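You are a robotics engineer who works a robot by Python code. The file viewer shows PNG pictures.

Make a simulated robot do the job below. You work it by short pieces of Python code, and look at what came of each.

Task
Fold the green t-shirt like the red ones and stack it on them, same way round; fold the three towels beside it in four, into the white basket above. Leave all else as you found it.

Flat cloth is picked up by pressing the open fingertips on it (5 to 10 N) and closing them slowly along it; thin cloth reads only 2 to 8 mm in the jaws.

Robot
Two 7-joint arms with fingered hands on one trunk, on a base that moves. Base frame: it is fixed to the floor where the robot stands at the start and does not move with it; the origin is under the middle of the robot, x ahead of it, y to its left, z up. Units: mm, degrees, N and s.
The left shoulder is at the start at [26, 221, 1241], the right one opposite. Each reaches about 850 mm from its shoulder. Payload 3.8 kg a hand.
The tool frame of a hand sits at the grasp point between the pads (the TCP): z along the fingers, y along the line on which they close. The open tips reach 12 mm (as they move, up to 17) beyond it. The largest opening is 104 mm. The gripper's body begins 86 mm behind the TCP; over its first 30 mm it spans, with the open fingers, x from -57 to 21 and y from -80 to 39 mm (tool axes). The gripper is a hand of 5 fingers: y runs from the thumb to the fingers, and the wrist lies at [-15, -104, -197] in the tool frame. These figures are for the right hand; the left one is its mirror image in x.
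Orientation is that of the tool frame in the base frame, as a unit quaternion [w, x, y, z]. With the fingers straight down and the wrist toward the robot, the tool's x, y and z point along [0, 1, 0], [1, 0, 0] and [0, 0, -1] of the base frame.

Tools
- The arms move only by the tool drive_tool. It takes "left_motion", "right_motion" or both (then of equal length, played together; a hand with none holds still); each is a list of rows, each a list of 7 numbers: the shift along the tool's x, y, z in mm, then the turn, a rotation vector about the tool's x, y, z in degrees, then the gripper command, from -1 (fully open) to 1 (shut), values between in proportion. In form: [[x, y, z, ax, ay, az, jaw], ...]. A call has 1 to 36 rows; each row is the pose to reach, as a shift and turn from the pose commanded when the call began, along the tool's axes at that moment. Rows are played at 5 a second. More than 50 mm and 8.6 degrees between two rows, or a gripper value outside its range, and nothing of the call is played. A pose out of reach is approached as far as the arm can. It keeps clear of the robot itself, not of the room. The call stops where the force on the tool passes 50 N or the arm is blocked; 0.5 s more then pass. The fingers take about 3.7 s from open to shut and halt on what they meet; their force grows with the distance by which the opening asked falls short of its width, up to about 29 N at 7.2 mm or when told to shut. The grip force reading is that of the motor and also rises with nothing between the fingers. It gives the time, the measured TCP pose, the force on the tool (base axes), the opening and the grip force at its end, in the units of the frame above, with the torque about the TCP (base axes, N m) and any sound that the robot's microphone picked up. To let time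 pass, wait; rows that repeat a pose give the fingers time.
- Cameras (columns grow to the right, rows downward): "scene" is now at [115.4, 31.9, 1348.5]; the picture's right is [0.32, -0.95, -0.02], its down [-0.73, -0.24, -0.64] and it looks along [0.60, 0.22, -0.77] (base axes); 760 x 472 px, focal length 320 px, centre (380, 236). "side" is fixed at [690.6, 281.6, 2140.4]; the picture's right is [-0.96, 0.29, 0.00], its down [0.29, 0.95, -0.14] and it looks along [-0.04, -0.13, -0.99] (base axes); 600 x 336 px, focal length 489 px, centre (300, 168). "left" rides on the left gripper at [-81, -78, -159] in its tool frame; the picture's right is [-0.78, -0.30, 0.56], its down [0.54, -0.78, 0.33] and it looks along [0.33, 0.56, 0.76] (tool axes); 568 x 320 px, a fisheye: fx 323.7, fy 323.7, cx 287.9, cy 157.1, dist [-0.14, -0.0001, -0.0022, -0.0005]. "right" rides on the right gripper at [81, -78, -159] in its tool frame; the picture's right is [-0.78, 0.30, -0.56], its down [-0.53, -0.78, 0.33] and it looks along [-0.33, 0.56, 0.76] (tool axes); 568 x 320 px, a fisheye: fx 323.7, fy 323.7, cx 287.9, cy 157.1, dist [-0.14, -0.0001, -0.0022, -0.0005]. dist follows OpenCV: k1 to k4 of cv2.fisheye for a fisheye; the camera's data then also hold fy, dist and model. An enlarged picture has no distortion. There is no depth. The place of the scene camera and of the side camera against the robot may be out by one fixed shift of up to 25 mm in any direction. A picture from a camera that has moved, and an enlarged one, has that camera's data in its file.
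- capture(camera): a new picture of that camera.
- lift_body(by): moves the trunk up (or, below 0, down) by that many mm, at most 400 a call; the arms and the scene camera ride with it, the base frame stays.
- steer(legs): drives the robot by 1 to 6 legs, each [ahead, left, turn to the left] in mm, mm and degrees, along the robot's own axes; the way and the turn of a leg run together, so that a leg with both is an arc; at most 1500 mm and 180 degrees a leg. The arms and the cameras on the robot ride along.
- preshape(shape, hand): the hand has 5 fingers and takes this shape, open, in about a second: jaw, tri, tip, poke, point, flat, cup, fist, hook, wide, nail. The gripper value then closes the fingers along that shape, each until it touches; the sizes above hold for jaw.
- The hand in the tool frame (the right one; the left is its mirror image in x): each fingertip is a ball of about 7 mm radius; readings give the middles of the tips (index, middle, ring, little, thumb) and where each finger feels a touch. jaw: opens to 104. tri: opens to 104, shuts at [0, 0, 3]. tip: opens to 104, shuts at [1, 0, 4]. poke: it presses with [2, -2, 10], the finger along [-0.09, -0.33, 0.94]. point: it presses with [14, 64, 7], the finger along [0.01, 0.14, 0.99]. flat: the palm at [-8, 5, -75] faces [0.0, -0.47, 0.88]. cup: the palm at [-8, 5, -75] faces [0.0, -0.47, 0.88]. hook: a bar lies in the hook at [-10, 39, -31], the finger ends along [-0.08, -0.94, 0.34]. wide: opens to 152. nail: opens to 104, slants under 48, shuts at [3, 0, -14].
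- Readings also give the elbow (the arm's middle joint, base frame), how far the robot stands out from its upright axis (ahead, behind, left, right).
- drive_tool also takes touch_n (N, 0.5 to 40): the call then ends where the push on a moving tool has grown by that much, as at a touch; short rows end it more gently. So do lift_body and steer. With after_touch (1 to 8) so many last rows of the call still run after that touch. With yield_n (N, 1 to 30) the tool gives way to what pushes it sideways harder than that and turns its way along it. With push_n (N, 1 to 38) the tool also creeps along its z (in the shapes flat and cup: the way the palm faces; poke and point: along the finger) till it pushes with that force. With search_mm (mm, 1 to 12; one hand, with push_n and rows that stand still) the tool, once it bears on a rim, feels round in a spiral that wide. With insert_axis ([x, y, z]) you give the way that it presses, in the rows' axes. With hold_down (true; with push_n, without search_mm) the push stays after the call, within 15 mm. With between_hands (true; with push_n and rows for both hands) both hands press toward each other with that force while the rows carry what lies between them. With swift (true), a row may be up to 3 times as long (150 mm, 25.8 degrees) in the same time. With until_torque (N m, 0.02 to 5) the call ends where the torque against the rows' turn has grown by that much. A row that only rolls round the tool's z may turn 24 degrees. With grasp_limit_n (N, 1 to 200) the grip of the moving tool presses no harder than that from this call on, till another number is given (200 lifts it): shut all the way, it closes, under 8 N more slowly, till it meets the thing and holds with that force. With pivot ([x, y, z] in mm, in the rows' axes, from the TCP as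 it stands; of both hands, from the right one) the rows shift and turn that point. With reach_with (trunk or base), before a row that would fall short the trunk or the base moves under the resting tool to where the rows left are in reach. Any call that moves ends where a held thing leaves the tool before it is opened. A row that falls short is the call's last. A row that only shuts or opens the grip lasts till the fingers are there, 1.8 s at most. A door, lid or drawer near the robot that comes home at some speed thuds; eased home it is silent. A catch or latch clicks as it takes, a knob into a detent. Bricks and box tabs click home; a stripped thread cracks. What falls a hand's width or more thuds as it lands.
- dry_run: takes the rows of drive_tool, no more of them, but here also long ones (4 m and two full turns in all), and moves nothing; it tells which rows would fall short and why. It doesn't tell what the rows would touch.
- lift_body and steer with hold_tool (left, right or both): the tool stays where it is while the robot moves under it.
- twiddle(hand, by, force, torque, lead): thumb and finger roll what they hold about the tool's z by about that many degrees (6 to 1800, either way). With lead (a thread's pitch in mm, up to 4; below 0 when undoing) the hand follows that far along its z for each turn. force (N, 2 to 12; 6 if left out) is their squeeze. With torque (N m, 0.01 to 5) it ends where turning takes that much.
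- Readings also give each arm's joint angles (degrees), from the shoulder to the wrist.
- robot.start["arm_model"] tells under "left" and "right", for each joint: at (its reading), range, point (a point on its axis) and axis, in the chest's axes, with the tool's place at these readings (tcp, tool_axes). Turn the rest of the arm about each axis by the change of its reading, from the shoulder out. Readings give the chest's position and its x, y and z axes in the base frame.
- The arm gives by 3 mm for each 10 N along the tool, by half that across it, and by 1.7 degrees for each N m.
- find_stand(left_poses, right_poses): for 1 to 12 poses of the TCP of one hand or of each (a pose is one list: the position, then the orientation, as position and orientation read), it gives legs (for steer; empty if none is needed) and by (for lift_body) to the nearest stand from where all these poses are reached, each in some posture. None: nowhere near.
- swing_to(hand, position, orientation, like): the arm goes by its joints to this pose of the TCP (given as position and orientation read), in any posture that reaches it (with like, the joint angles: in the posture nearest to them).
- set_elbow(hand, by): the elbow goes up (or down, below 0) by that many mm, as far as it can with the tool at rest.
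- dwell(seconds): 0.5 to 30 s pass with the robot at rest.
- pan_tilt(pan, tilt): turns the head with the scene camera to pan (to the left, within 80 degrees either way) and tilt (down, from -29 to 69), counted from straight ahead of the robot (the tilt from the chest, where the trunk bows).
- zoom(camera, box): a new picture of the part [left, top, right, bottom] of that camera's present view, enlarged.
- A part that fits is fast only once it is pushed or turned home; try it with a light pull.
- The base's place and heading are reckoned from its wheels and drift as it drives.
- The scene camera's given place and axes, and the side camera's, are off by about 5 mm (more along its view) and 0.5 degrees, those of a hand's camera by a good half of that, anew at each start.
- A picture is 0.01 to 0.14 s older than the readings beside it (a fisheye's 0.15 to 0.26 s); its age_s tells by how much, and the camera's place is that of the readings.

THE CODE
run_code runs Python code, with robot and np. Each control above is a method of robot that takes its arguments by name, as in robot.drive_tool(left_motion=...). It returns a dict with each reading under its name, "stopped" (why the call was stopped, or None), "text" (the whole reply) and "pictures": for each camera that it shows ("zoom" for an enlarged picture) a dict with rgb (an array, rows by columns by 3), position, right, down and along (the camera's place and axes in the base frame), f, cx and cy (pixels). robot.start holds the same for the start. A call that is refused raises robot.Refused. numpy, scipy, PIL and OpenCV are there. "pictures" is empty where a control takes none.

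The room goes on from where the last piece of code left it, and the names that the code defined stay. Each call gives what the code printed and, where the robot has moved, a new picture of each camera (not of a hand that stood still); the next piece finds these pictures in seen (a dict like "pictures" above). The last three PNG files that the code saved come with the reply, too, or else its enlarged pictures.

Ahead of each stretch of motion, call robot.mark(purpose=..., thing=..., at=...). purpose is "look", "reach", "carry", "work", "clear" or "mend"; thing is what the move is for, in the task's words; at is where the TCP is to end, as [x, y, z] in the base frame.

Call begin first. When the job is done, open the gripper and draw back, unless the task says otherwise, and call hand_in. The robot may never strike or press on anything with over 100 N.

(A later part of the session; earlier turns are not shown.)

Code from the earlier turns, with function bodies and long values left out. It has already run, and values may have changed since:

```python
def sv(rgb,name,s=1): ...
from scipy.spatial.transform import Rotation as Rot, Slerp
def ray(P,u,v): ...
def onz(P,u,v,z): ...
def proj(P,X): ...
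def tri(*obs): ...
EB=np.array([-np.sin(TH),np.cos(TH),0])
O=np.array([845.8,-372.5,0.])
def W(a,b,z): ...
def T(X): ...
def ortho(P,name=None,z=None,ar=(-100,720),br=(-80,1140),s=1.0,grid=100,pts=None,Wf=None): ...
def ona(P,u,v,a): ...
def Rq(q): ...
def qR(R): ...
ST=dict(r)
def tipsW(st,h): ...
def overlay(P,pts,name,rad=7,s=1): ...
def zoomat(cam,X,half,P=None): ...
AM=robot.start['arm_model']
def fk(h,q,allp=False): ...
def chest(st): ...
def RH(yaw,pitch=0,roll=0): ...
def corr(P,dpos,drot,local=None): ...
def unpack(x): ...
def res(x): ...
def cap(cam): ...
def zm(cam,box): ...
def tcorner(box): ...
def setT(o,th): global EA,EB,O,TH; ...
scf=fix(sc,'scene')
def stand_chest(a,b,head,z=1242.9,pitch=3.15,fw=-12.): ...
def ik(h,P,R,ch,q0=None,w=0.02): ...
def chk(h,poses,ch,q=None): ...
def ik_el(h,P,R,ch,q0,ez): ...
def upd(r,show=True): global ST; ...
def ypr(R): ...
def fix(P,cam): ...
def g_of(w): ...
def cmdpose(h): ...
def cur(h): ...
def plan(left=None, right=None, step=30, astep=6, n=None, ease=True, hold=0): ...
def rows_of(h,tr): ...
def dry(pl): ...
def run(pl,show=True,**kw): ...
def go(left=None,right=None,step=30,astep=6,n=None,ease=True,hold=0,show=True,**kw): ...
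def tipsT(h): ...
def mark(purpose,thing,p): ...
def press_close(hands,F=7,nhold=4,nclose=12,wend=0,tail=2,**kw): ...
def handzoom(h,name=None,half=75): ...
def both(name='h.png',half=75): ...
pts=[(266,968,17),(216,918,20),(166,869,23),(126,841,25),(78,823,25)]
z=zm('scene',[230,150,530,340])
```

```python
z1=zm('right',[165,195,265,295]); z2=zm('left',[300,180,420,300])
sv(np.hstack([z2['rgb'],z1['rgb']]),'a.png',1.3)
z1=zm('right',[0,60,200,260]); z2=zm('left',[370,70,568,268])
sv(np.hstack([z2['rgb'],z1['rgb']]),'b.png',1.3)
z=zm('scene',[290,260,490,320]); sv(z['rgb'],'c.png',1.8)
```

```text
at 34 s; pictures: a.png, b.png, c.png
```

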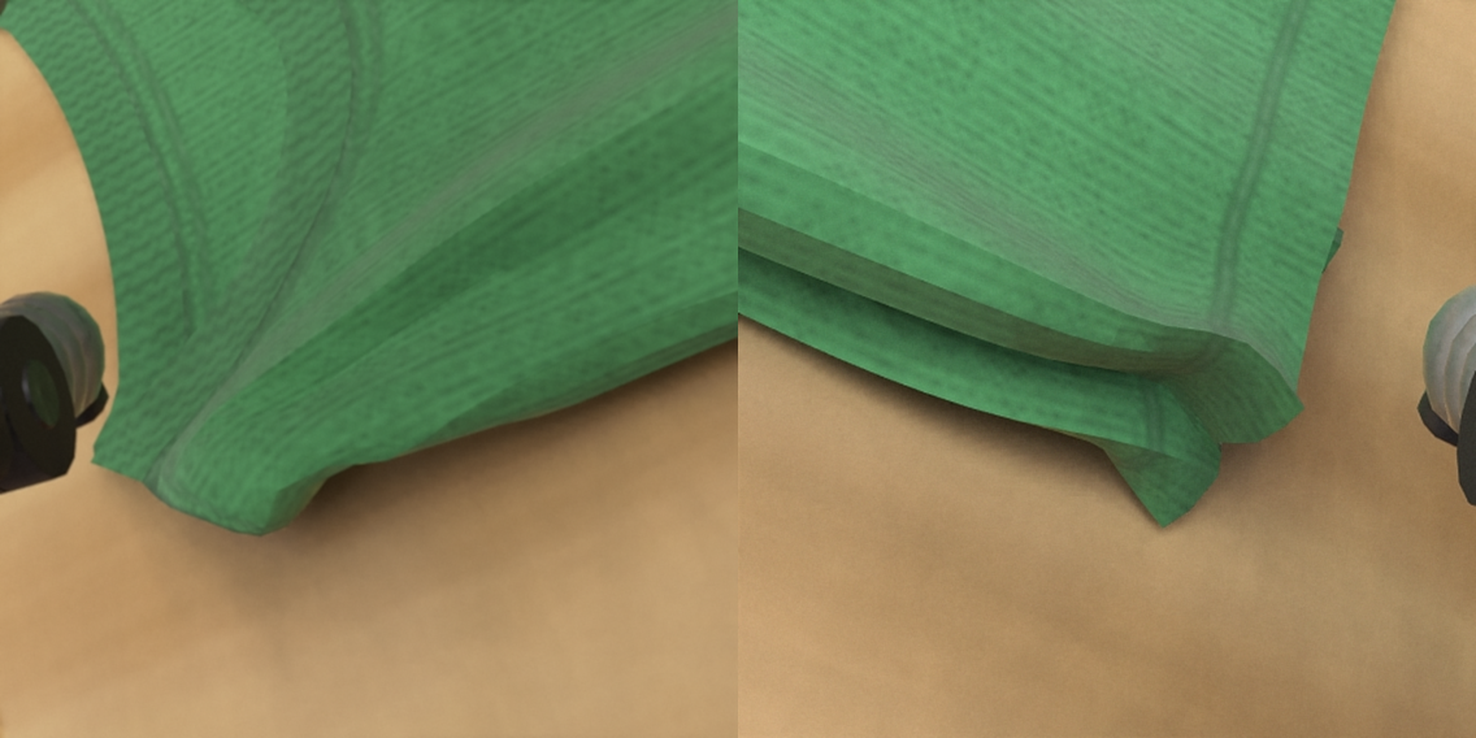

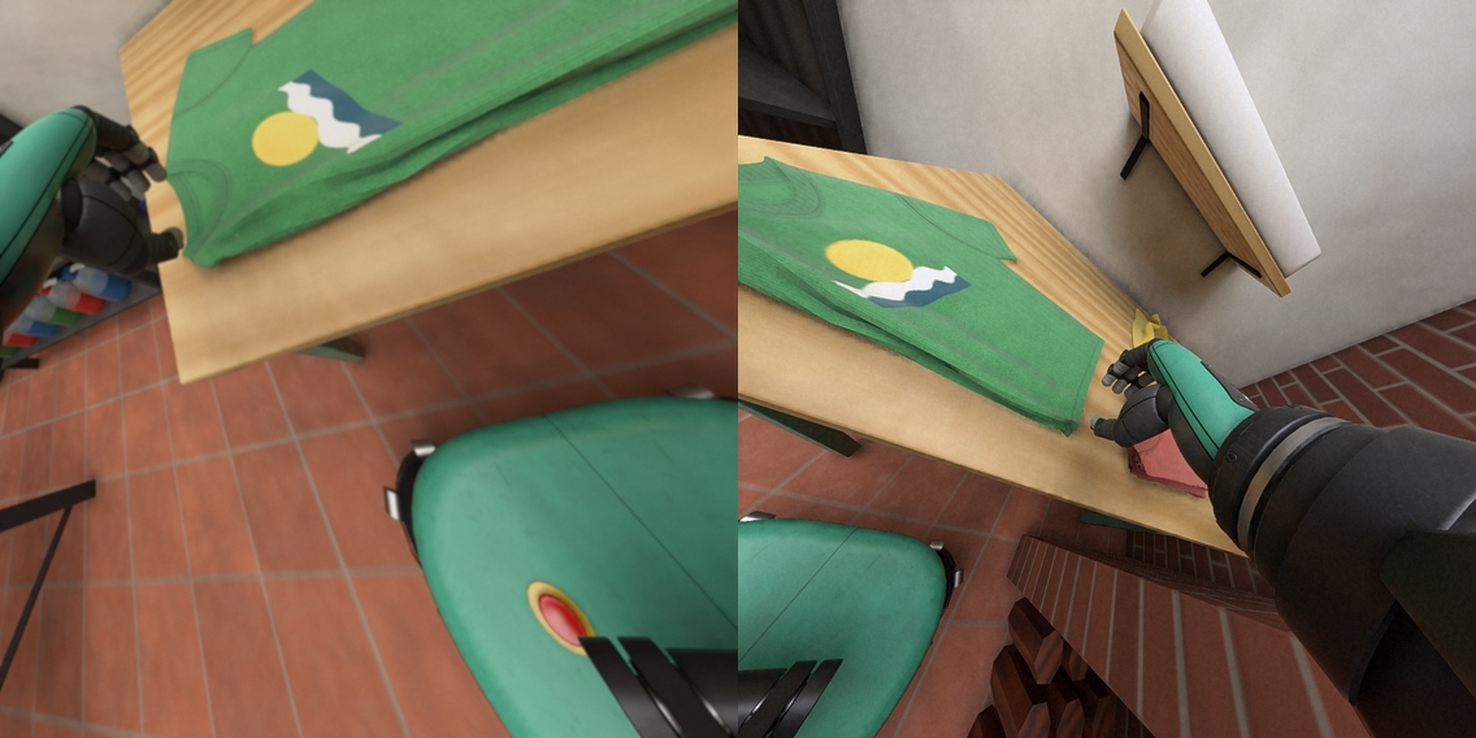

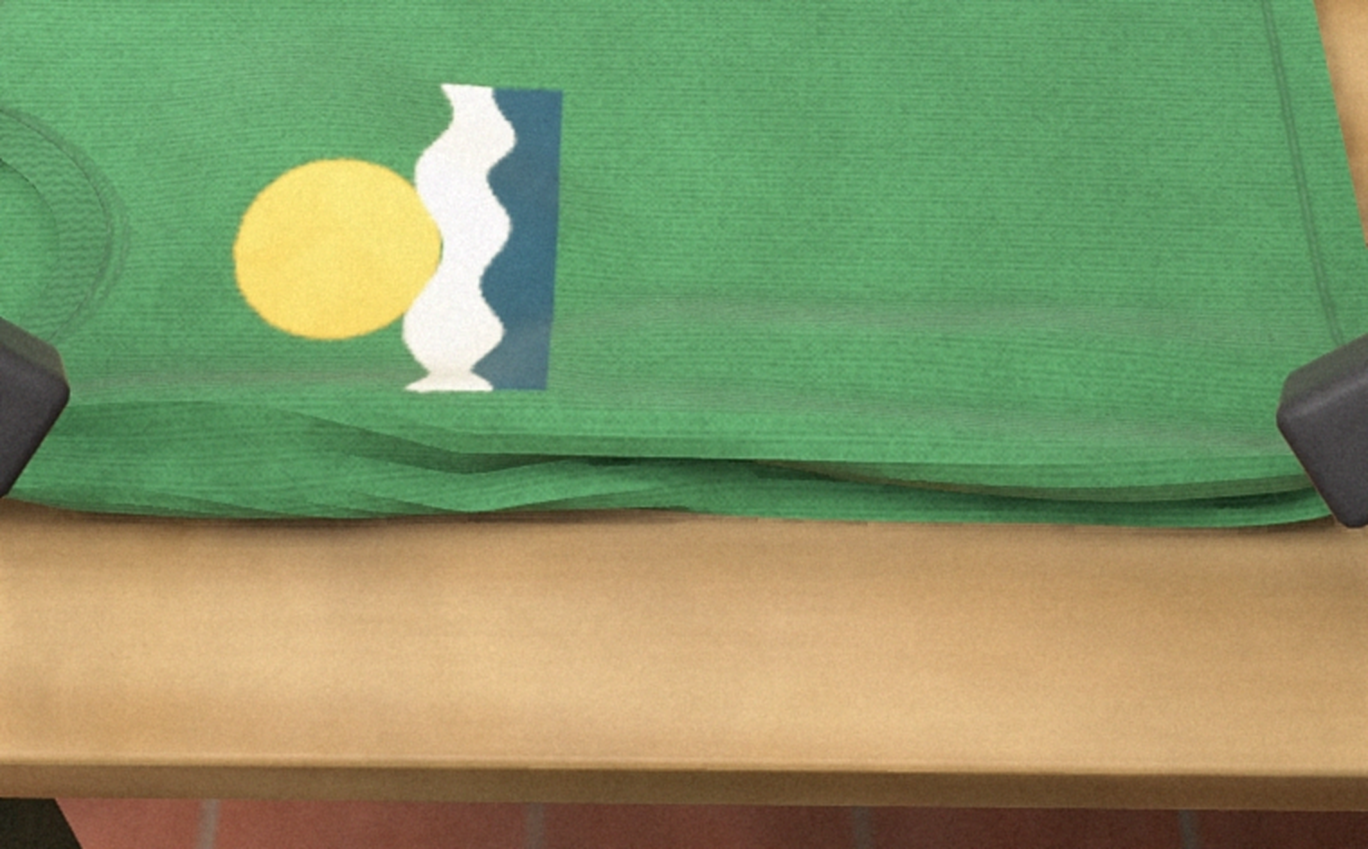

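```python
ch=chest(ST)
chk('left',[(242,983,812,0,1),(140,983,935,0,0),(55,983,980,0,0),(55,983,980,0,-8),(55,983,980,0,8),(130,983,890,0,-12),(215,983,822,0,-22)],ch,ST['left_joint angles'])
chk('right',[(235,600,812,0,1),(140,600,935,0,0),(55,600,980,0,0),(55,600,980,0,-8),(130,600,890,0,-12),(215,600,822,0,-22)],ch,ST['right_joint angles'])
ims=[ortho(cap(c),None,z=803,ar=(0,440),br=(520,1080),s=1.2,grid=50) for c in ('left','right')]
sv(np.hstack(ims),'a.png')
```

```text
l (242, 983, 812, 0, 1) err 0 0 [ 24  13 -17  83   8 -62  15] elb [-187 1067  983] wr [ 134  998 1007]
l (140, 983, 935, 0, 0) err 0 0 [ 17  28 -18 119  17 -87  27] elb [-228 1137  992] wr [  35  998 1132]
l (55, 983, 980, 0, 0) err 0 0 [ 16  52 -23 140  30 -89  48] elb [-251 1231 1062] wr [ -49  998 1177]
l (55, 983, 980, 0, -8) err 0 0 [ 34  60 -38 134  45 -89  55] elb [-215 1253 1114] wr [ -21  998 1190]
l (55, 983, 980, 0, 8) err 0 0 [ 27  69 -41 144  26 -75  66] elb [-251 1276 1139] wr [ -76  998 1161]
l (130, 983, 890, 0, -12) err 0 0 [ 42  50 -52 110  41 -78  48] elb [-175 1219 1091] wr [  69  998 1105]
l (215, 983, 822, 0, -22) err 0 0 [ 53  30 -58  70  47 -73  31] elb [-104 1138 1082] wr [ 192  998 1044]
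r (235, 600, 812, 0, 1) err 0 0 [ 23  22 -24  87  12 -62  25] elb [-182  471  992] wr [ 127  585 1007]
r (140, 600, 935, 0, 0) err 0 0 [ 19  38 -24 121  22 -84  38] elb [-210  396 1021] wr [  36  585 1132]
r (55, 600, 980, 0, 0) err 0 0 [ 18  59 -27 141  32 -87  56] elb [-231  323 1093] wr [ -49  585 1177]
r (55, 600, 980, 0, -8) err 0 0 [ 35  64 -40 136  46 -88  59] elb [-200  315 1129] wr [ -21  585 1190]
r (130, 600, 890, 0, -12) err 0 0 [ 41  52 -52 112  41 -78  51] elb [-164  352 1097] wr [  69  585 1105]
r (215, 600, 822, 0, -22) err 0 0 [ 52  33 -58  73  48 -73  34] elb [ -96  431 1083] wr [ 192  585 1044]
at 34 s; pictures: a.png
```

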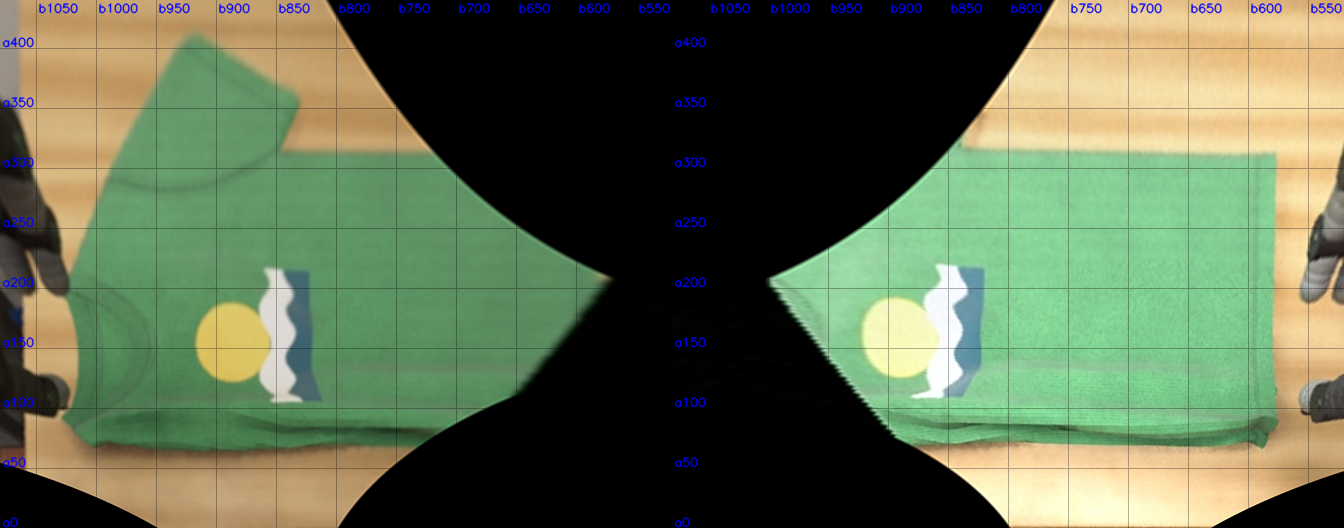

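```python
def jac(h,q):
    m=AM[h]; R=np.eye(3); t=np.zeros(3); pts=[];axs=[]
    for i in range(7):
        p=np.array(m['point'][i]); ax=np.array(m['axis'][i]); ax=ax/np.linalg.norm(ax)
        pts.append(R@p+t); axs.append(R@ax)
        Ri=Rot.from_rotvec(ax*np.radians(q[i]-m['at'][i])).as_matrix()
        t=R@(p-Ri@p)+t; R=R@Ri
    P=R@np.array(m['tcp'])+t; Rt=R@np.array(m['tool_axes']).T
    J=np.array([np.r_[np.cross(a,P-p),a*200] for a,p in zip(axs,pts)]).T
    return P,Rt,J,np.array(pts)
def dik(h,q,P,R,ch,it=4):
    cp,cR=ch; Pl=cR.T@(P-cp); Rl=cR.T@R; rg=np.array(AM[h]['range']); q=np.array(q,float)
    for _ in range(it):
        p,r,J,pts=jac(h,q); e=np.r_[Pl-p,200*Rot.from_matrix(Rl@r.T).as_rotvec()]
        dq=np.degrees(J.T@np.linalg.solve(J@J.T+4*np.eye(6),e))
        out=((q+dq>rg[:,1]-2)|(q+dq<rg[:,0]+2))
        if out.any():
            J2=J*(~out); dq=np.degrees(J2.T@np.linalg.solve(J2@J2.T+25*np.eye(6),e))
        m=np.abs(dq).max()
        if m>15: dq*=15/m
        q=np.clip(q+dq,rg[:,0]+2,rg[:,1]-2)
    p,r,J,pts=jac(h,q)
    return q,np.linalg.norm(Pl-p),cp+pts@cR.T
def simpath(h,q,wps,ch,verbose=True,sub=8):
    prev=np.array(wps[0],float); res=[]
    for w in wps[1:]:
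        w=np.array(w,float)
        for t in np.linspace(0,1,sub+1)[1:]:
            p=prev+(w-prev)*t; q,e,pts=dik(h,q,W(*p[:3]),RH(*p[3:6]),ch); res.append((p,q,e,pts))
        prev=w
        if verbose: print(h[0],w[:6].astype(int),'e%.0f'%e,np.round(q).astype(int),'elb',np.round(T(pts[3])).astype(int),'wr',np.round(T(pts[5])).astype(int))
    return res
ch=chest(ST)
_=simpath('right',[29,26,-27,135,19,-111,41],[(79.5,672,1037,1.6,0,0),(218,608,895,0,0,0),(234,600,828,0,0,0),(290,593,1002,0,15,0),(166,593,871,0,23,0),(78,593,825,0,25,0),(85,594,897,0,12,0)],ch)
_=simpath('left',[16,23,-4,119,19,-92,14],[(145,1046,964,1.4,0,0),(222,990,885,0,0,0),(234,983,828,0,0,0),(290,988,1000,0,15,0),(166,987,869,0,23,0),(78,987,823,0,25,0),(85,986,895,0,12,0)],ch)
def onb(P,u,v,b):
    o,d=ray(P,u,v); t=(b-(o-O)@EB)/(d@EB); return T(o+t*d)
print('counter edge',onb(scf,573,319,330),onb(scf,700,450,330))
```

```text
r [218 608 895   0   0   0] e0 [ 27  28 -26 100  18 -76  30] elb [-169  444 1011] wr [ 114  593 1092]
r [234 600 828   0   0   0] e0 [ 26  26 -28  89  16 -65  29] elb [-172  454 1004] wr [ 130  585 1025]
r [ 290  593 1002    0   15    0] e0 [ 36  28 -24  99  16 -71  28] elb [-133  444 1036] wr [ 138  578 1165]
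r [166 593 871   0  23   0] e0 [ -1  34 -21 117  -8 -49  45] elb [-291  413  991] wr [  -7  578 1012]
r [ 78 593 825   0  25   0] e0 [-23  31 -17 123 -27 -39  54] elb [-385  419 1001] wr [-100  578  960]
r [ 85 594 897   0  12   0] e0 [ -9  40 -17 134   2 -66  43] elb [-318  385 1011] wr [ -58  579 1068]
l [222 990 885   0   0   0] e0 [ 24  15 -15  96  11 -76  15] elb [-188 1080  986] wr [ 117 1005 1082]
l [234 983 828   0   0   0] e0 [ 23  13 -17  86   9 -66  15] elb [-189 1069  983] wr [ 129  998 1025]
l [ 290  988 1000    0   15    0] e0 [ 34  14 -14  96   9 -72  15] elb [-145 1076 1011] wr [ 138 1003 1164]
l [166 987 869   0  23   0] e0 [ -4  18 -12 115  -5 -47  23] elb [-321 1090  960] wr [  -7 1002 1010]
l [ 78 987 823   0  25   0] e0 [-24  15  -9 122 -15 -33  27] elb [-420 1079  977] wr [-100 1002  958]
l [ 85 986 895   0  12   0] e0 [-11  21 -10 132   1 -66  22] elb [-354 1107  968] wr [ -58 1001 1066]
counter edge [-190.6  330.   745.7] [-424.8  330.   783.1]
at 34 s; pictures: none, as the robot has not moved
```

```python
def pillar_clear(pts):
    # least gap between arm links and the brick pillar (a -184..-56, b<326)
    best=1e9
    segs=[(pts[1],pts[3],55,68),(pts[3],pts[5],68,45)]
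    for A,B,r0,r1 in segs:
        for t in np.linspace(0,1,12):
            p=T(A+(B-A)*t); rr=(r0 if t<.15 else r1 if t>.85 else 45) if r0==55 else (68 if t<.2 else 60 if t>.9 else 38)
            da=max(-184-p[0],p[0]+56,0); db=max(p[1]-326,0); best=min(best,np.hypot(da,db)-rr)
    return best
wB=[tuple(cur('right')[:6]),(235,600,860,0,1,0),(235,600,812,0,1,0),(200,600,870,0,0,0),(135,600,940,0,0,0),(58,600,980,0,0,0),(65,600,958,0,0,0),(135,600,888,0,-10,0),(215,600,822,0,-20,0)]
for dz in (0,-25,-40):
    q0,e,pts=ik_el('right',np.array(ST['right_position']),Rq(ST['right_orientation']),ch,ST['right_joint angles'],ST['right_elbow'][2]+dz)
    print('dz',dz,T(pts[3]))
    res=simpath('right',q0,wB,ch); print('pillar',min(pillar_clear(x[3]) for x in res))
```

```text
dz 0 [-324.1  394.6 1003.9]
r [235 600 860   0   1   0] e0 [ 26  25 -25  93  15 -69  27] elb [-172  458 1002] wr [ 127  585 1055]
r [235 600 812   0   1   0] e0 [ 24  23 -26  87  13 -62  27] elb [-179  465  995] wr [ 127  585 1007]
r [200 600 870   0   0   0] e0 [ 21  28 -23 102  16 -74  29] elb [-194  444  998] wr [  96  585 1067]
r [135 600 940   0   0   0] e0 [ 15  33 -19 123  19 -87  32] elb [-219  418 1002] wr [  31  585 1137]
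r [ 58 600 980   0   0   0] e0 [  7  37 -13 141  21 -97  37] elb [-256  397 1006] wr [ -46  585 1177]
r [ 65 600 958   0   0   0] e0 [  5  37 -14 138  19 -92  36] elb [-264  398 1004] wr [ -39  585 1155]
r [135 600 888   0 -10   0] e0 [ 18  30 -21 112  22 -89  30] elb [-207  431  999] wr [  66  585 1100]
r [215 600 822   0 -20   0] e0 [ 36  20 -27  76  24 -82  20] elb [-128  484 1020] wr [ 184  585 1043]
pillar 29.084568006856884
dz -25 [-344.4  441.   978.9]
r [235 600 860   0   1   0] e0 [ 23  18 -17  93  11 -71  20] elb [-180  487  987] wr [ 127  585 1055]
r [235 600 812   0   1   0] e0 [ 21  17 -19  87   9 -63  20] elb [-188  492  982] wr [ 127  585 1007]
r [200 600 870   0   0   0] e0 [ 18  20 -16 102  11 -75  21] elb [-203  477  980] wr [  96  585 1067]
r [135 600 940   0   0   0] e0 [ 12  23 -13 123  13 -90  24] elb [-229  459  978] wr [  31  585 1137]
r [ 58 600 980   0   0   0] e0 [   4   26   -9  141   14 -100   27] elb [-267  445  976] wr [ -46  585 1177]
r [ 65 600 958   0   0   0] e0 [  2  26 -10 138  13 -95  26] elb [-277  444  975] wr [ -39  585 1155]
r [135 600 888   0 -10   0] e0 [ 15  21 -15 112  15 -92  22] elb [-216  468  979] wr [  66  585 1100]
r [215 600 822   0 -20   0] e0 [ 33  14 -19  76  17 -84  15] elb [-134  507 1009] wr [ 184  585 1043]
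pillar 71.86481761781639
dz -40 [-357.6  486.8  963.9]
r [235 600 860   0   1   0] e0 [ 21  11 -11  93   6 -72  13] elb [-186  518  977] wr [ 127  585 1055]
r [235 600 812   0   1   0] e0 [ 19  11 -12  87   5 -64  14] elb [-194  521  973] wr [ 127  585 1007]
r [200 600 870   0   0   0] e0 [ 16  12 -10 102   6 -77  14] elb [-210  511  969] wr [  96  585 1067]
r [135 600 940   0   0   0] e0 [ 11  14  -8 123   7 -91  16] elb [-236  500  963] wr [  31  585 1137]
r [ 58 600 980   0   0   0] e0 [   3   15   -6  141    8 -102   17] elb [-275  492  959] wr [ -46  585 1177]
r [ 65 600 958   0   0   0] e0 [  0  16  -7 138   7 -97  17] elb [-286  491  958] wr [ -39  585 1155]
r [135 600 888   0 -10   0] e0 [ 13  13  -9 112   9 -93  15] elb [-223  506  965] wr [  66  585 1100]
r [215 600 822   0 -20   0] e0 [ 32   9 -12  76  10 -86  10] elb [-138  531 1001] wr [ 184  585 1043]
pillar 113.70185096279192
at 34 s; pictures: none, as the robot has not moved
```

```python
BOX={'pillar':((-184,-600,0),(-56,326,2500)),'shelf':((420,328,1106),(700,830,1132)),'basket':((434,350,1132),(668,815,1195)),'table':((0,0,770),(670,1060,800)),'wall':((685,-600,0),(900,3000,2500)),'rack':((250,1420,0),(700,3000,2000)),'grill':((-900,-600,0),(-184,335,800))}
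HS=[((-17,30,-60),38),((-17,-5,-100),42),((-15,-45,-125),42),((0,-55,-70),20),((81,-78,-159),28),((-45,-104,-197),42),((15,-104,-197),42)]
def spheres(h,P,R,pts):
    m=np.array([1 if h=='right' else -1,1,1]); S=[(P+R@(m*np.array(c)),r,'hand%d'%i) for i,(c,r) in enumerate(HS)]
    for t in np.linspace(0,1,6): S.append((pts[1]+(pts[3]-pts[1])*t,70 if t==0 else 68 if t==1 else 50,'upper'))
    for t in np.linspace(.15,.9,6): S.append((pts[3]+(pts[5]-pts[3])*t,45 if t<.4 else 32,'fore'))
    return S
def clearance(h,p,pts,skip=()):
    out={}
    for c,r,n in spheres(h,W(*p[:3]),RH(*p[3:6]),pts):
        c=T(c)
        for k,(lo,hi) in BOX.items():
            if k in skip: continue
            d=np.linalg.norm(np.maximum(np.maximum(np.array(lo)-c,c-np.array(hi)),0))-r
            if d<out.get(k,(1e9,))[0]: out[k]=(d,n)
    return out
def simplan(pl,q0=None,ch=None,verbose=True,skip=()):
    ch=ch or chest(ST); ok=True; SS={}; qe={}
    for h,tr in pl.items():
        q=np.array(q0[h] if q0 else ST[h+'_joint angles'],float); best={}; em=0; SS[h]=[]; rg=np.array(AM[h]['range']); ml=(999,0)
        for p in tr:
            q,e,pts=dik(h,q,W(*p[:3]),RH(*p[3:6]),ch); em=max(em,e); SS[h].append(spheres(h,W(*p[:3]),RH(*p[3:6]),pts))
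            mm=np.minimum(q-rg[:,0],rg[:,1]-q); ml=min(ml,(mm.min(),int(mm.argmin())+1))
            for k,v in clearance(h,p,pts,skip).items():
                if v[0]<best.get(k,(1e9,))[0]: best[k]=v
        near={k:(int(v[0]),v[1]) for k,v in best.items() if v[0]<70}
        if any(v[0]<(3 if k=='table' else 12) for k,v in best.items()): ok=False
        if verbose: print('sim',h[0],'err %.0f'%em,'limit margin %d(j%d)'%ml,'end q',np.round(q).astype(int),'elb',np.round(T(pts[3])).astype(int),near)
        qe[h]=q
    for h in ('left','right'):
        if h not in SS and q0 is None:
            _,_,pp=fk(h,ST[h+'_joint angles'],True); S=spheres(h,np.array(ST[h+'_position']),Rq(ST[h+'_orientation']),ch[0]+pp@ch[1].T); SS[h]=[S]*len(next(iter(pl.values())))
    if len(SS)==2:
        d=min((np.linalg.norm(a[0]-b[0])-a[1]-b[1],a[2],b[2],i) for i,(A,B) in enumerate(zip(SS['left'],SS['right'])) for a in A for b in B)
        if verbose and d[0]<70: print('sim arms gap',int(d[0]),d[1:])
    return ok,qe
def go(left=None,right=None,step=30,astep=6,n=None,ease=True,hold=0,show=True,force=False,skip=(),**kw):
    pl=plan(left,right,step,astep,n,ease,hold)
    ok,_=simplan(pl,skip=skip)
    if not ok and not force: raise RuntimeError('too near the room')
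    if not dry(pl) and not force: raise RuntimeError('not in reach')
    return run(pl,show,**kw)
_upd=upd
def upd(r,show=True):
    r=dict(r); r['text']='\n'.join(l for l in r['text'].split('\n') if 'joints allow' not in l); return _upd(r,show)
mark('reach','green t-shirt',(242,983,812))
upd(robot.set_elbow(hand='right',by=-28),False)
r=go(left=[(200,984,872,0,4,0,36),(242,983,818,0,1.5,0,36)],right=[(195,599,872,0,4,0,36),(235,600,820,0,1.5,0,36)],step=30)
both()
```

```text
sim l err 0 limit margin 15(j4) end q [ 23  12 -16  84   8 -63  15] elb [-188 1066  981] {'table': (40, 'hand0')}
sim r err 0 limit margin 13(j4) end q [ 21  18 -19  89  10 -64  21] elb [-187  486  983] {'table': (42, 'hand0')}
dry: 8 rows; every row is in reach
t 36.5 stopped: None
  l T [241.5 982.  817.7] ypr [-0.1  1.3 -0.3] F [0.1 0.3 0.2] w 35.4 g 0.0 q [ 23  12 -16  84   8 -63  14] elb [-188 1064  980]
  r T [235.1 600.  819.6] ypr [0.2 1.5 0.1] F [-0.  -0.2  0.1] w 35.9 g 0.0 q [ 21  18 -19  89  10 -64  21] elb [-187  488  982]
at 36 s; pictures: scene, right, left, side, h.png
```

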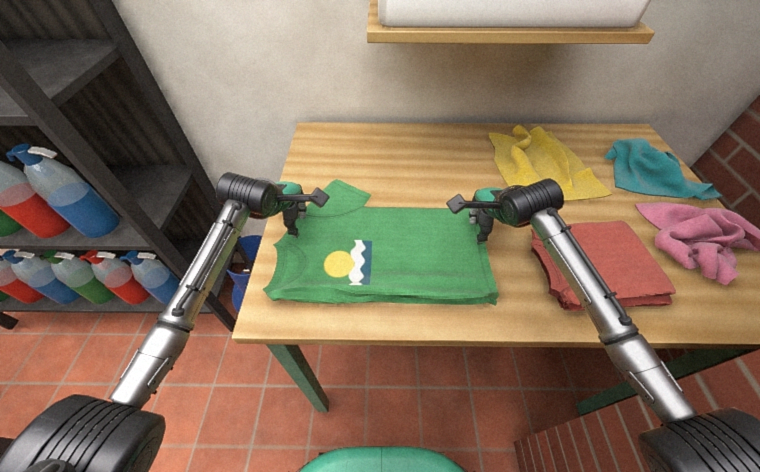

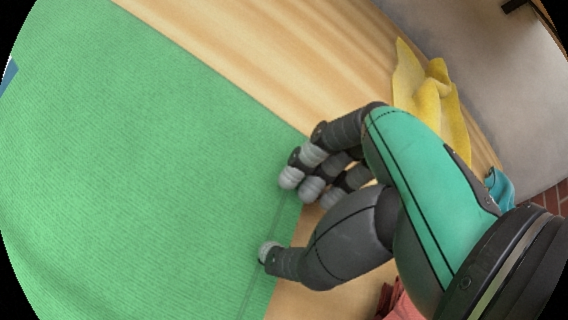

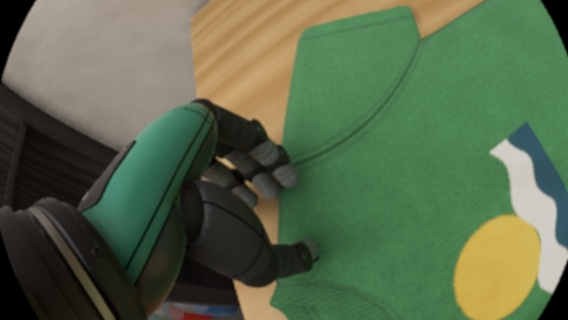

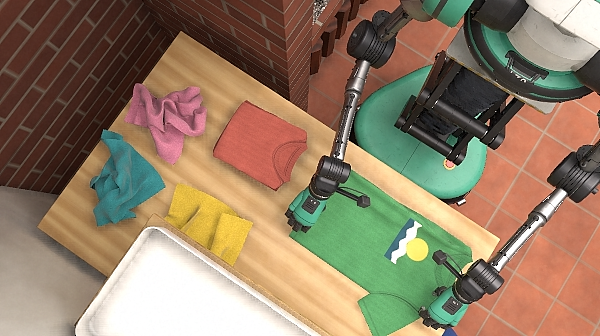

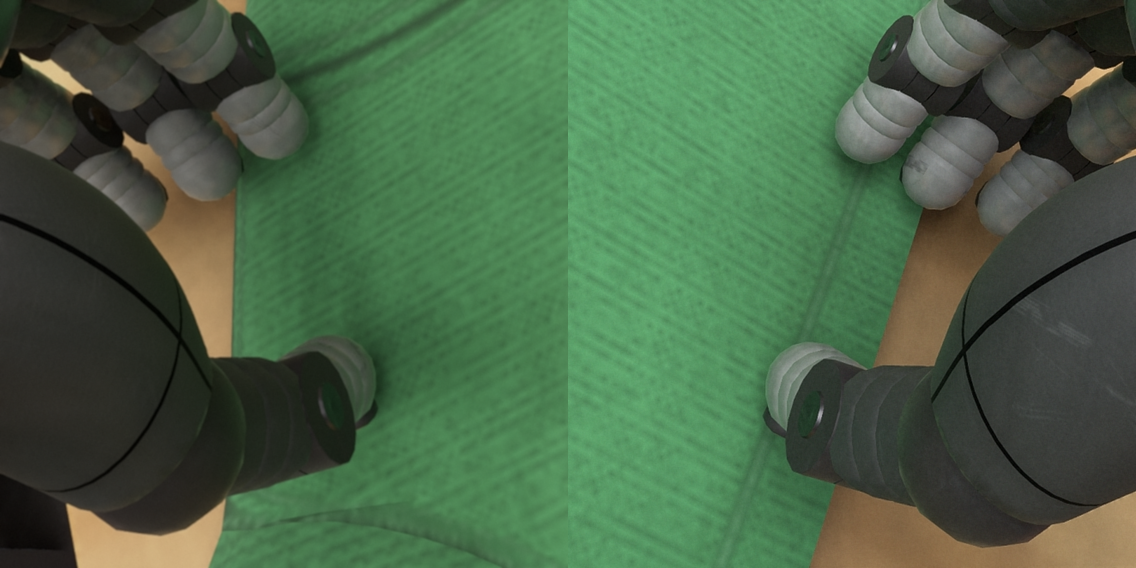

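```python
r=press_close(('left','right'),F=7,nhold=5,nclose=8,tail=1)
z=zm('scene',[230,150,530,340]); sv(z['rgb'],'a.png',1.5)
both()
```

```text
t 41.0 stopped: None
  l T [242.6 980.4 810.7] ypr [-0.2  1.9 -0.3] F [-0.2 -1.9  7.6] w 5.1 g 28.8 q [ 23  12 -16  83   8 -61  14] elb [-189 1062  980]
  r T [235.4 599.7 813.6] ypr [0.  2.1 0.2] F [-0.  -1.   8.2] w 4.3 g 28.7 q [ 21  18 -19  88   9 -62  21] elb [-189  489  981]
at 42 s; pictures: scene, right, left, side, a.png, h.png
```

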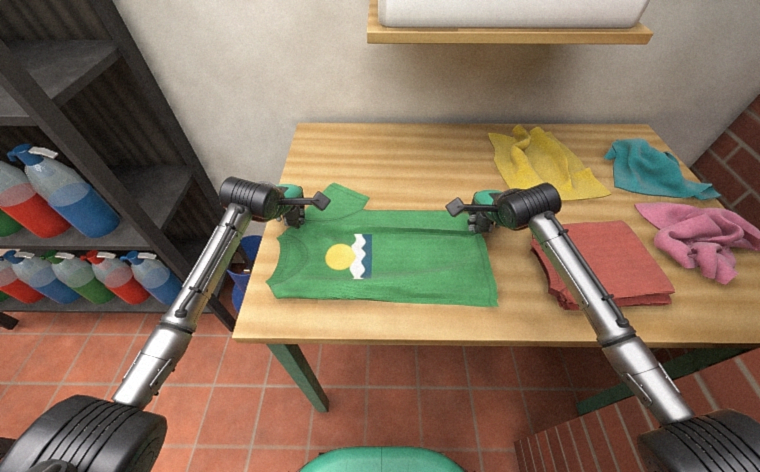

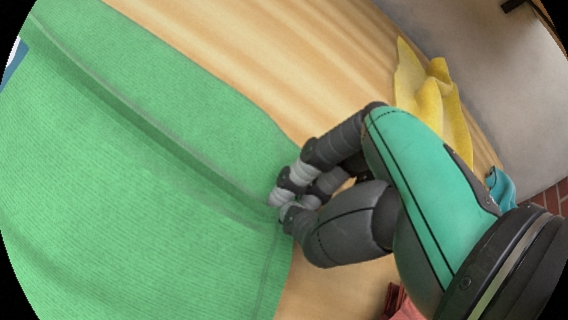

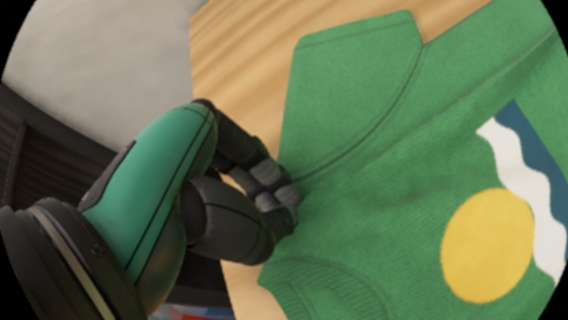

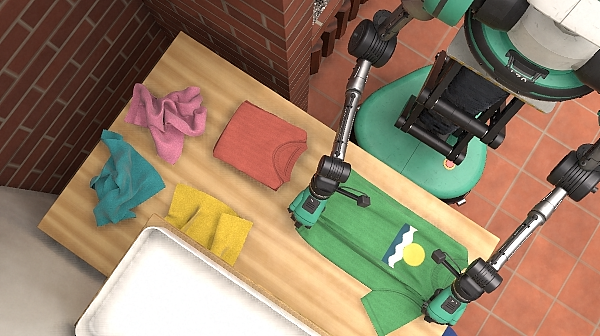

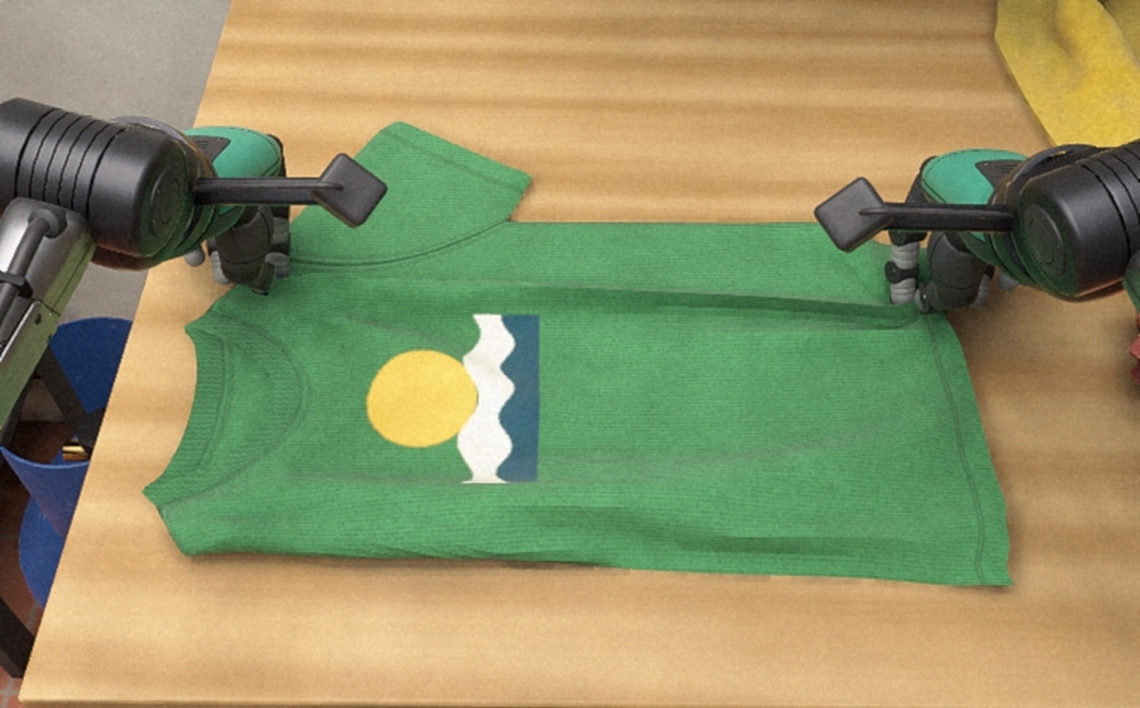

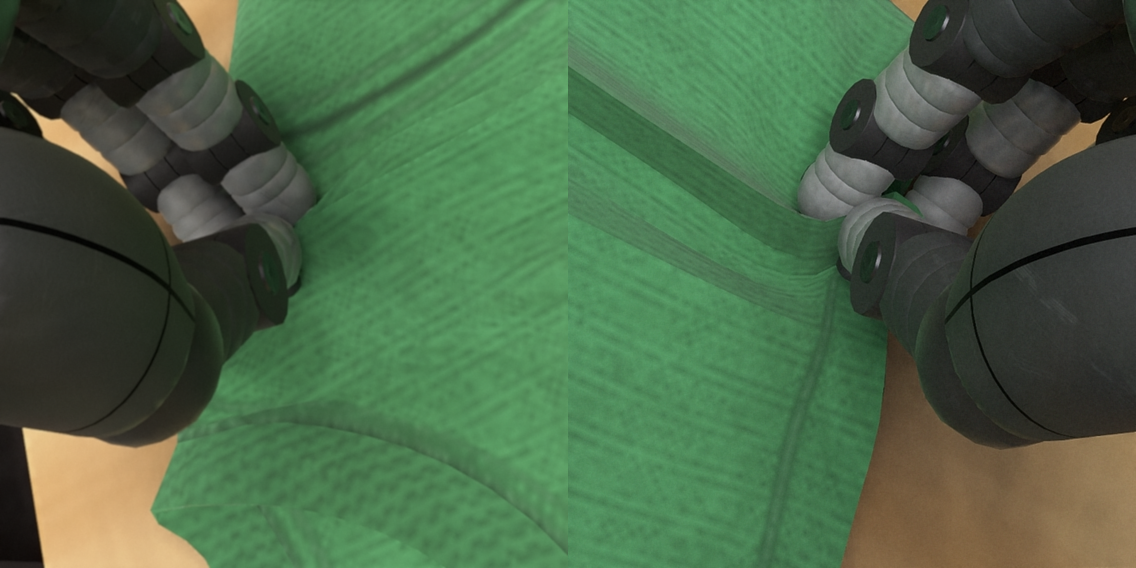

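```python
mark('work','green t-shirt',(75,984,978))
r=go(left=[(238,982,828,0,1,0),(218,983,858,0,0,0)],right=[(231,599,830,0,1,0),(211,598,860,0,0,0)],step=14)
z=zm('scene',[230,130,530,330]); sv(z['rgb'],'a.png',1.5)
both()
```

```text
sim l err 0 limit margin 34(j2) end q [ 22  14 -15  94   9 -72  15] elb [-198 1072  979] {'table': (37, 'hand0')}
sim r err 0 limit margin 40(j2) end q [ 20  20 -17  98  11 -73  21] elb [-196  477  982] {'table': (39, 'hand0')}
dry: 6 rows; every row is in reach
t 43.3 stopped: None
  l T [218.3 984.4 855.4] ypr [ 0.2 -0.4 -0. ] F [-0.1 -0.7  0.2] w 4.1 g 29.1 q [ 21  14 -15  94   9 -73  15] elb [-198 1072  978]
  r T [211.5 598.8 857.9] ypr [ 0.  -0.3 -0.3] F [0.2 1.  0.1] w 2.7 g 28.3 q [ 20  20 -17  98  11 -74  21] elb [-194  479  982]
at 43 s; pictures: scene, right, left, side, a.png, h.png
```

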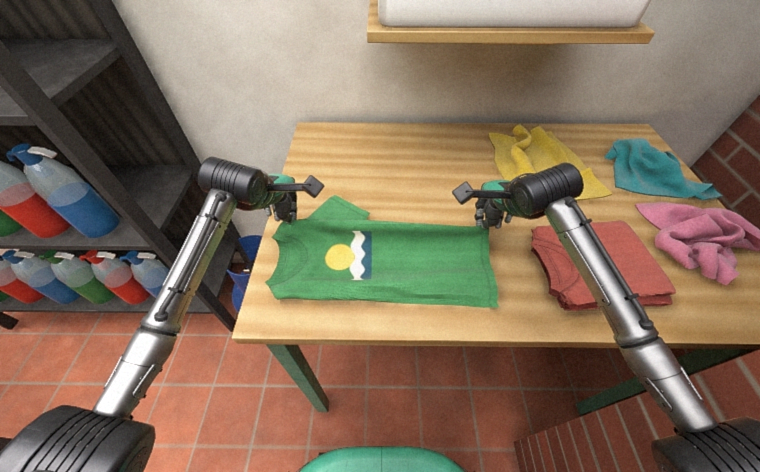

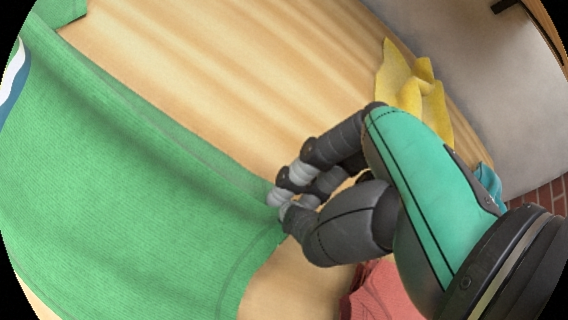

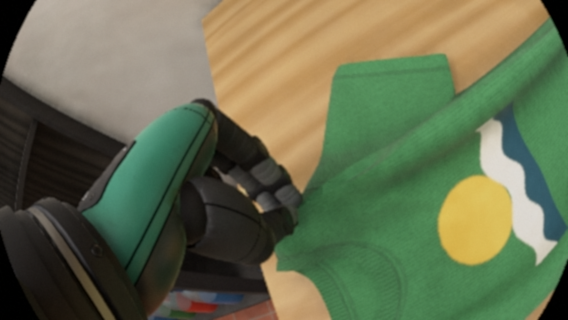

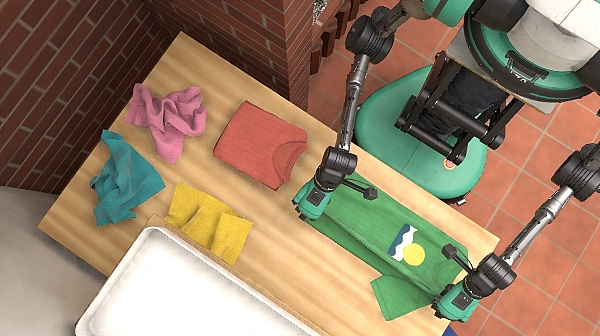

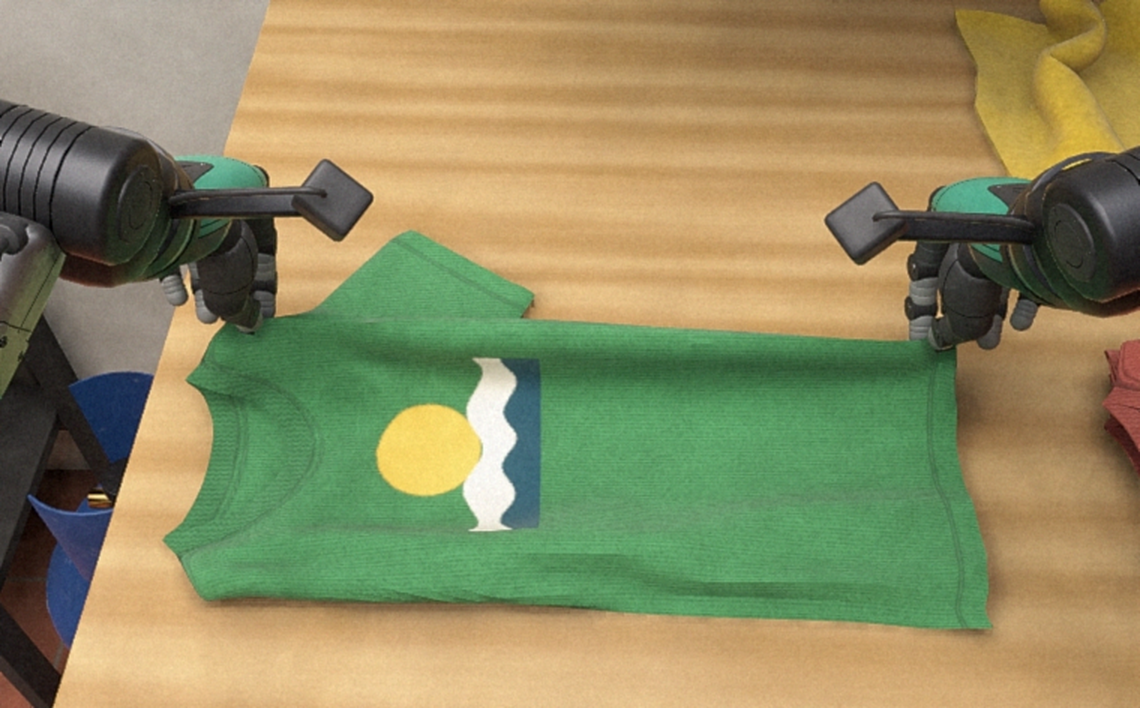

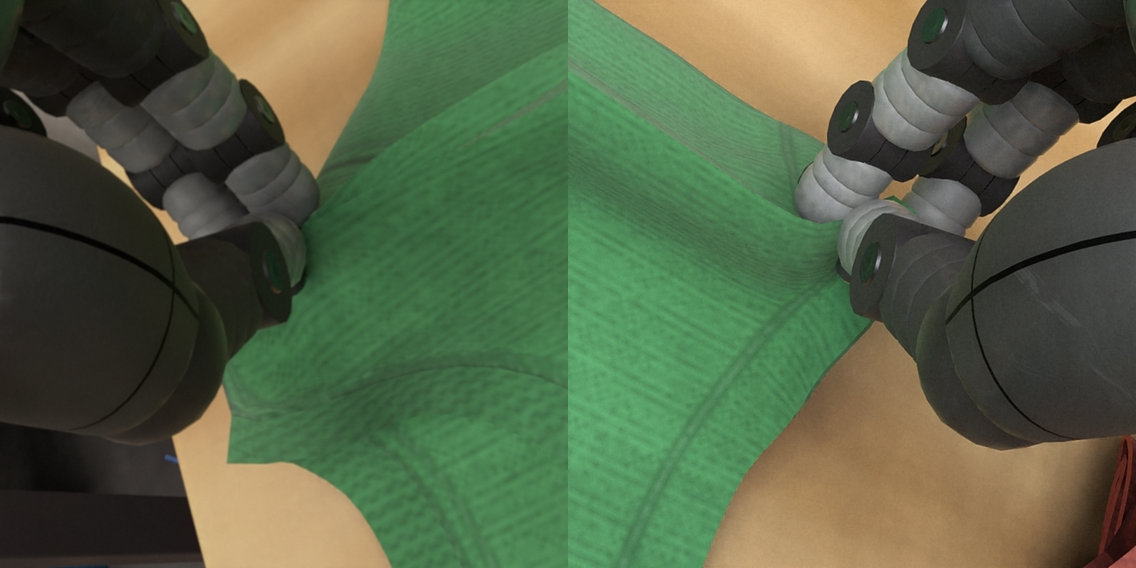

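```python
r=go(left=[(150,982,930,0,0,0),(80,982,981,0,0,0)],right=[(141,599,930,0,0,0),(69,599,980,0,0,0)],step=20)
z=zm('scene',[200,130,560,360]); sv(z['rgb'],'a.png',1.5)
ortho(zm('side',[260,150,500,336]),'b.png',z=803,ar=(-50,400),br=(540,1080),s=2,grid=50);
```

```text
sim l err 0 limit margin 9(j4) end q [   9   19   -9  135   12 -100   19] elb [-256 1097  967] {}
sim r err 0 limit margin 5(j4) end q [   6   26  -10  139   15 -100   27] elb [-256  443  978] {'pillar': (68, 'upper')}
dry: 11 rows; every row is in reach
t 46.0 stopped: None
  l T [ 79.7 981.  981.2] ypr [ 0.  -0.4  0.2] F [-0.  -0.4  0. ] w 2.2 g 29.1 q [  10   18  -10  135   11 -101   19] elb [-253 1097  967]
  r T [ 69.2 598.4 980.8] ypr [-0.1 -0.   0.1] F [-0.3  0.5 -0.1] w 2.7 g 29.5 q [   6   26   -9  139   15 -100   26] elb [-256  445  977]
at 47 s; pictures: scene, right, left, side, a.png, b.png
```

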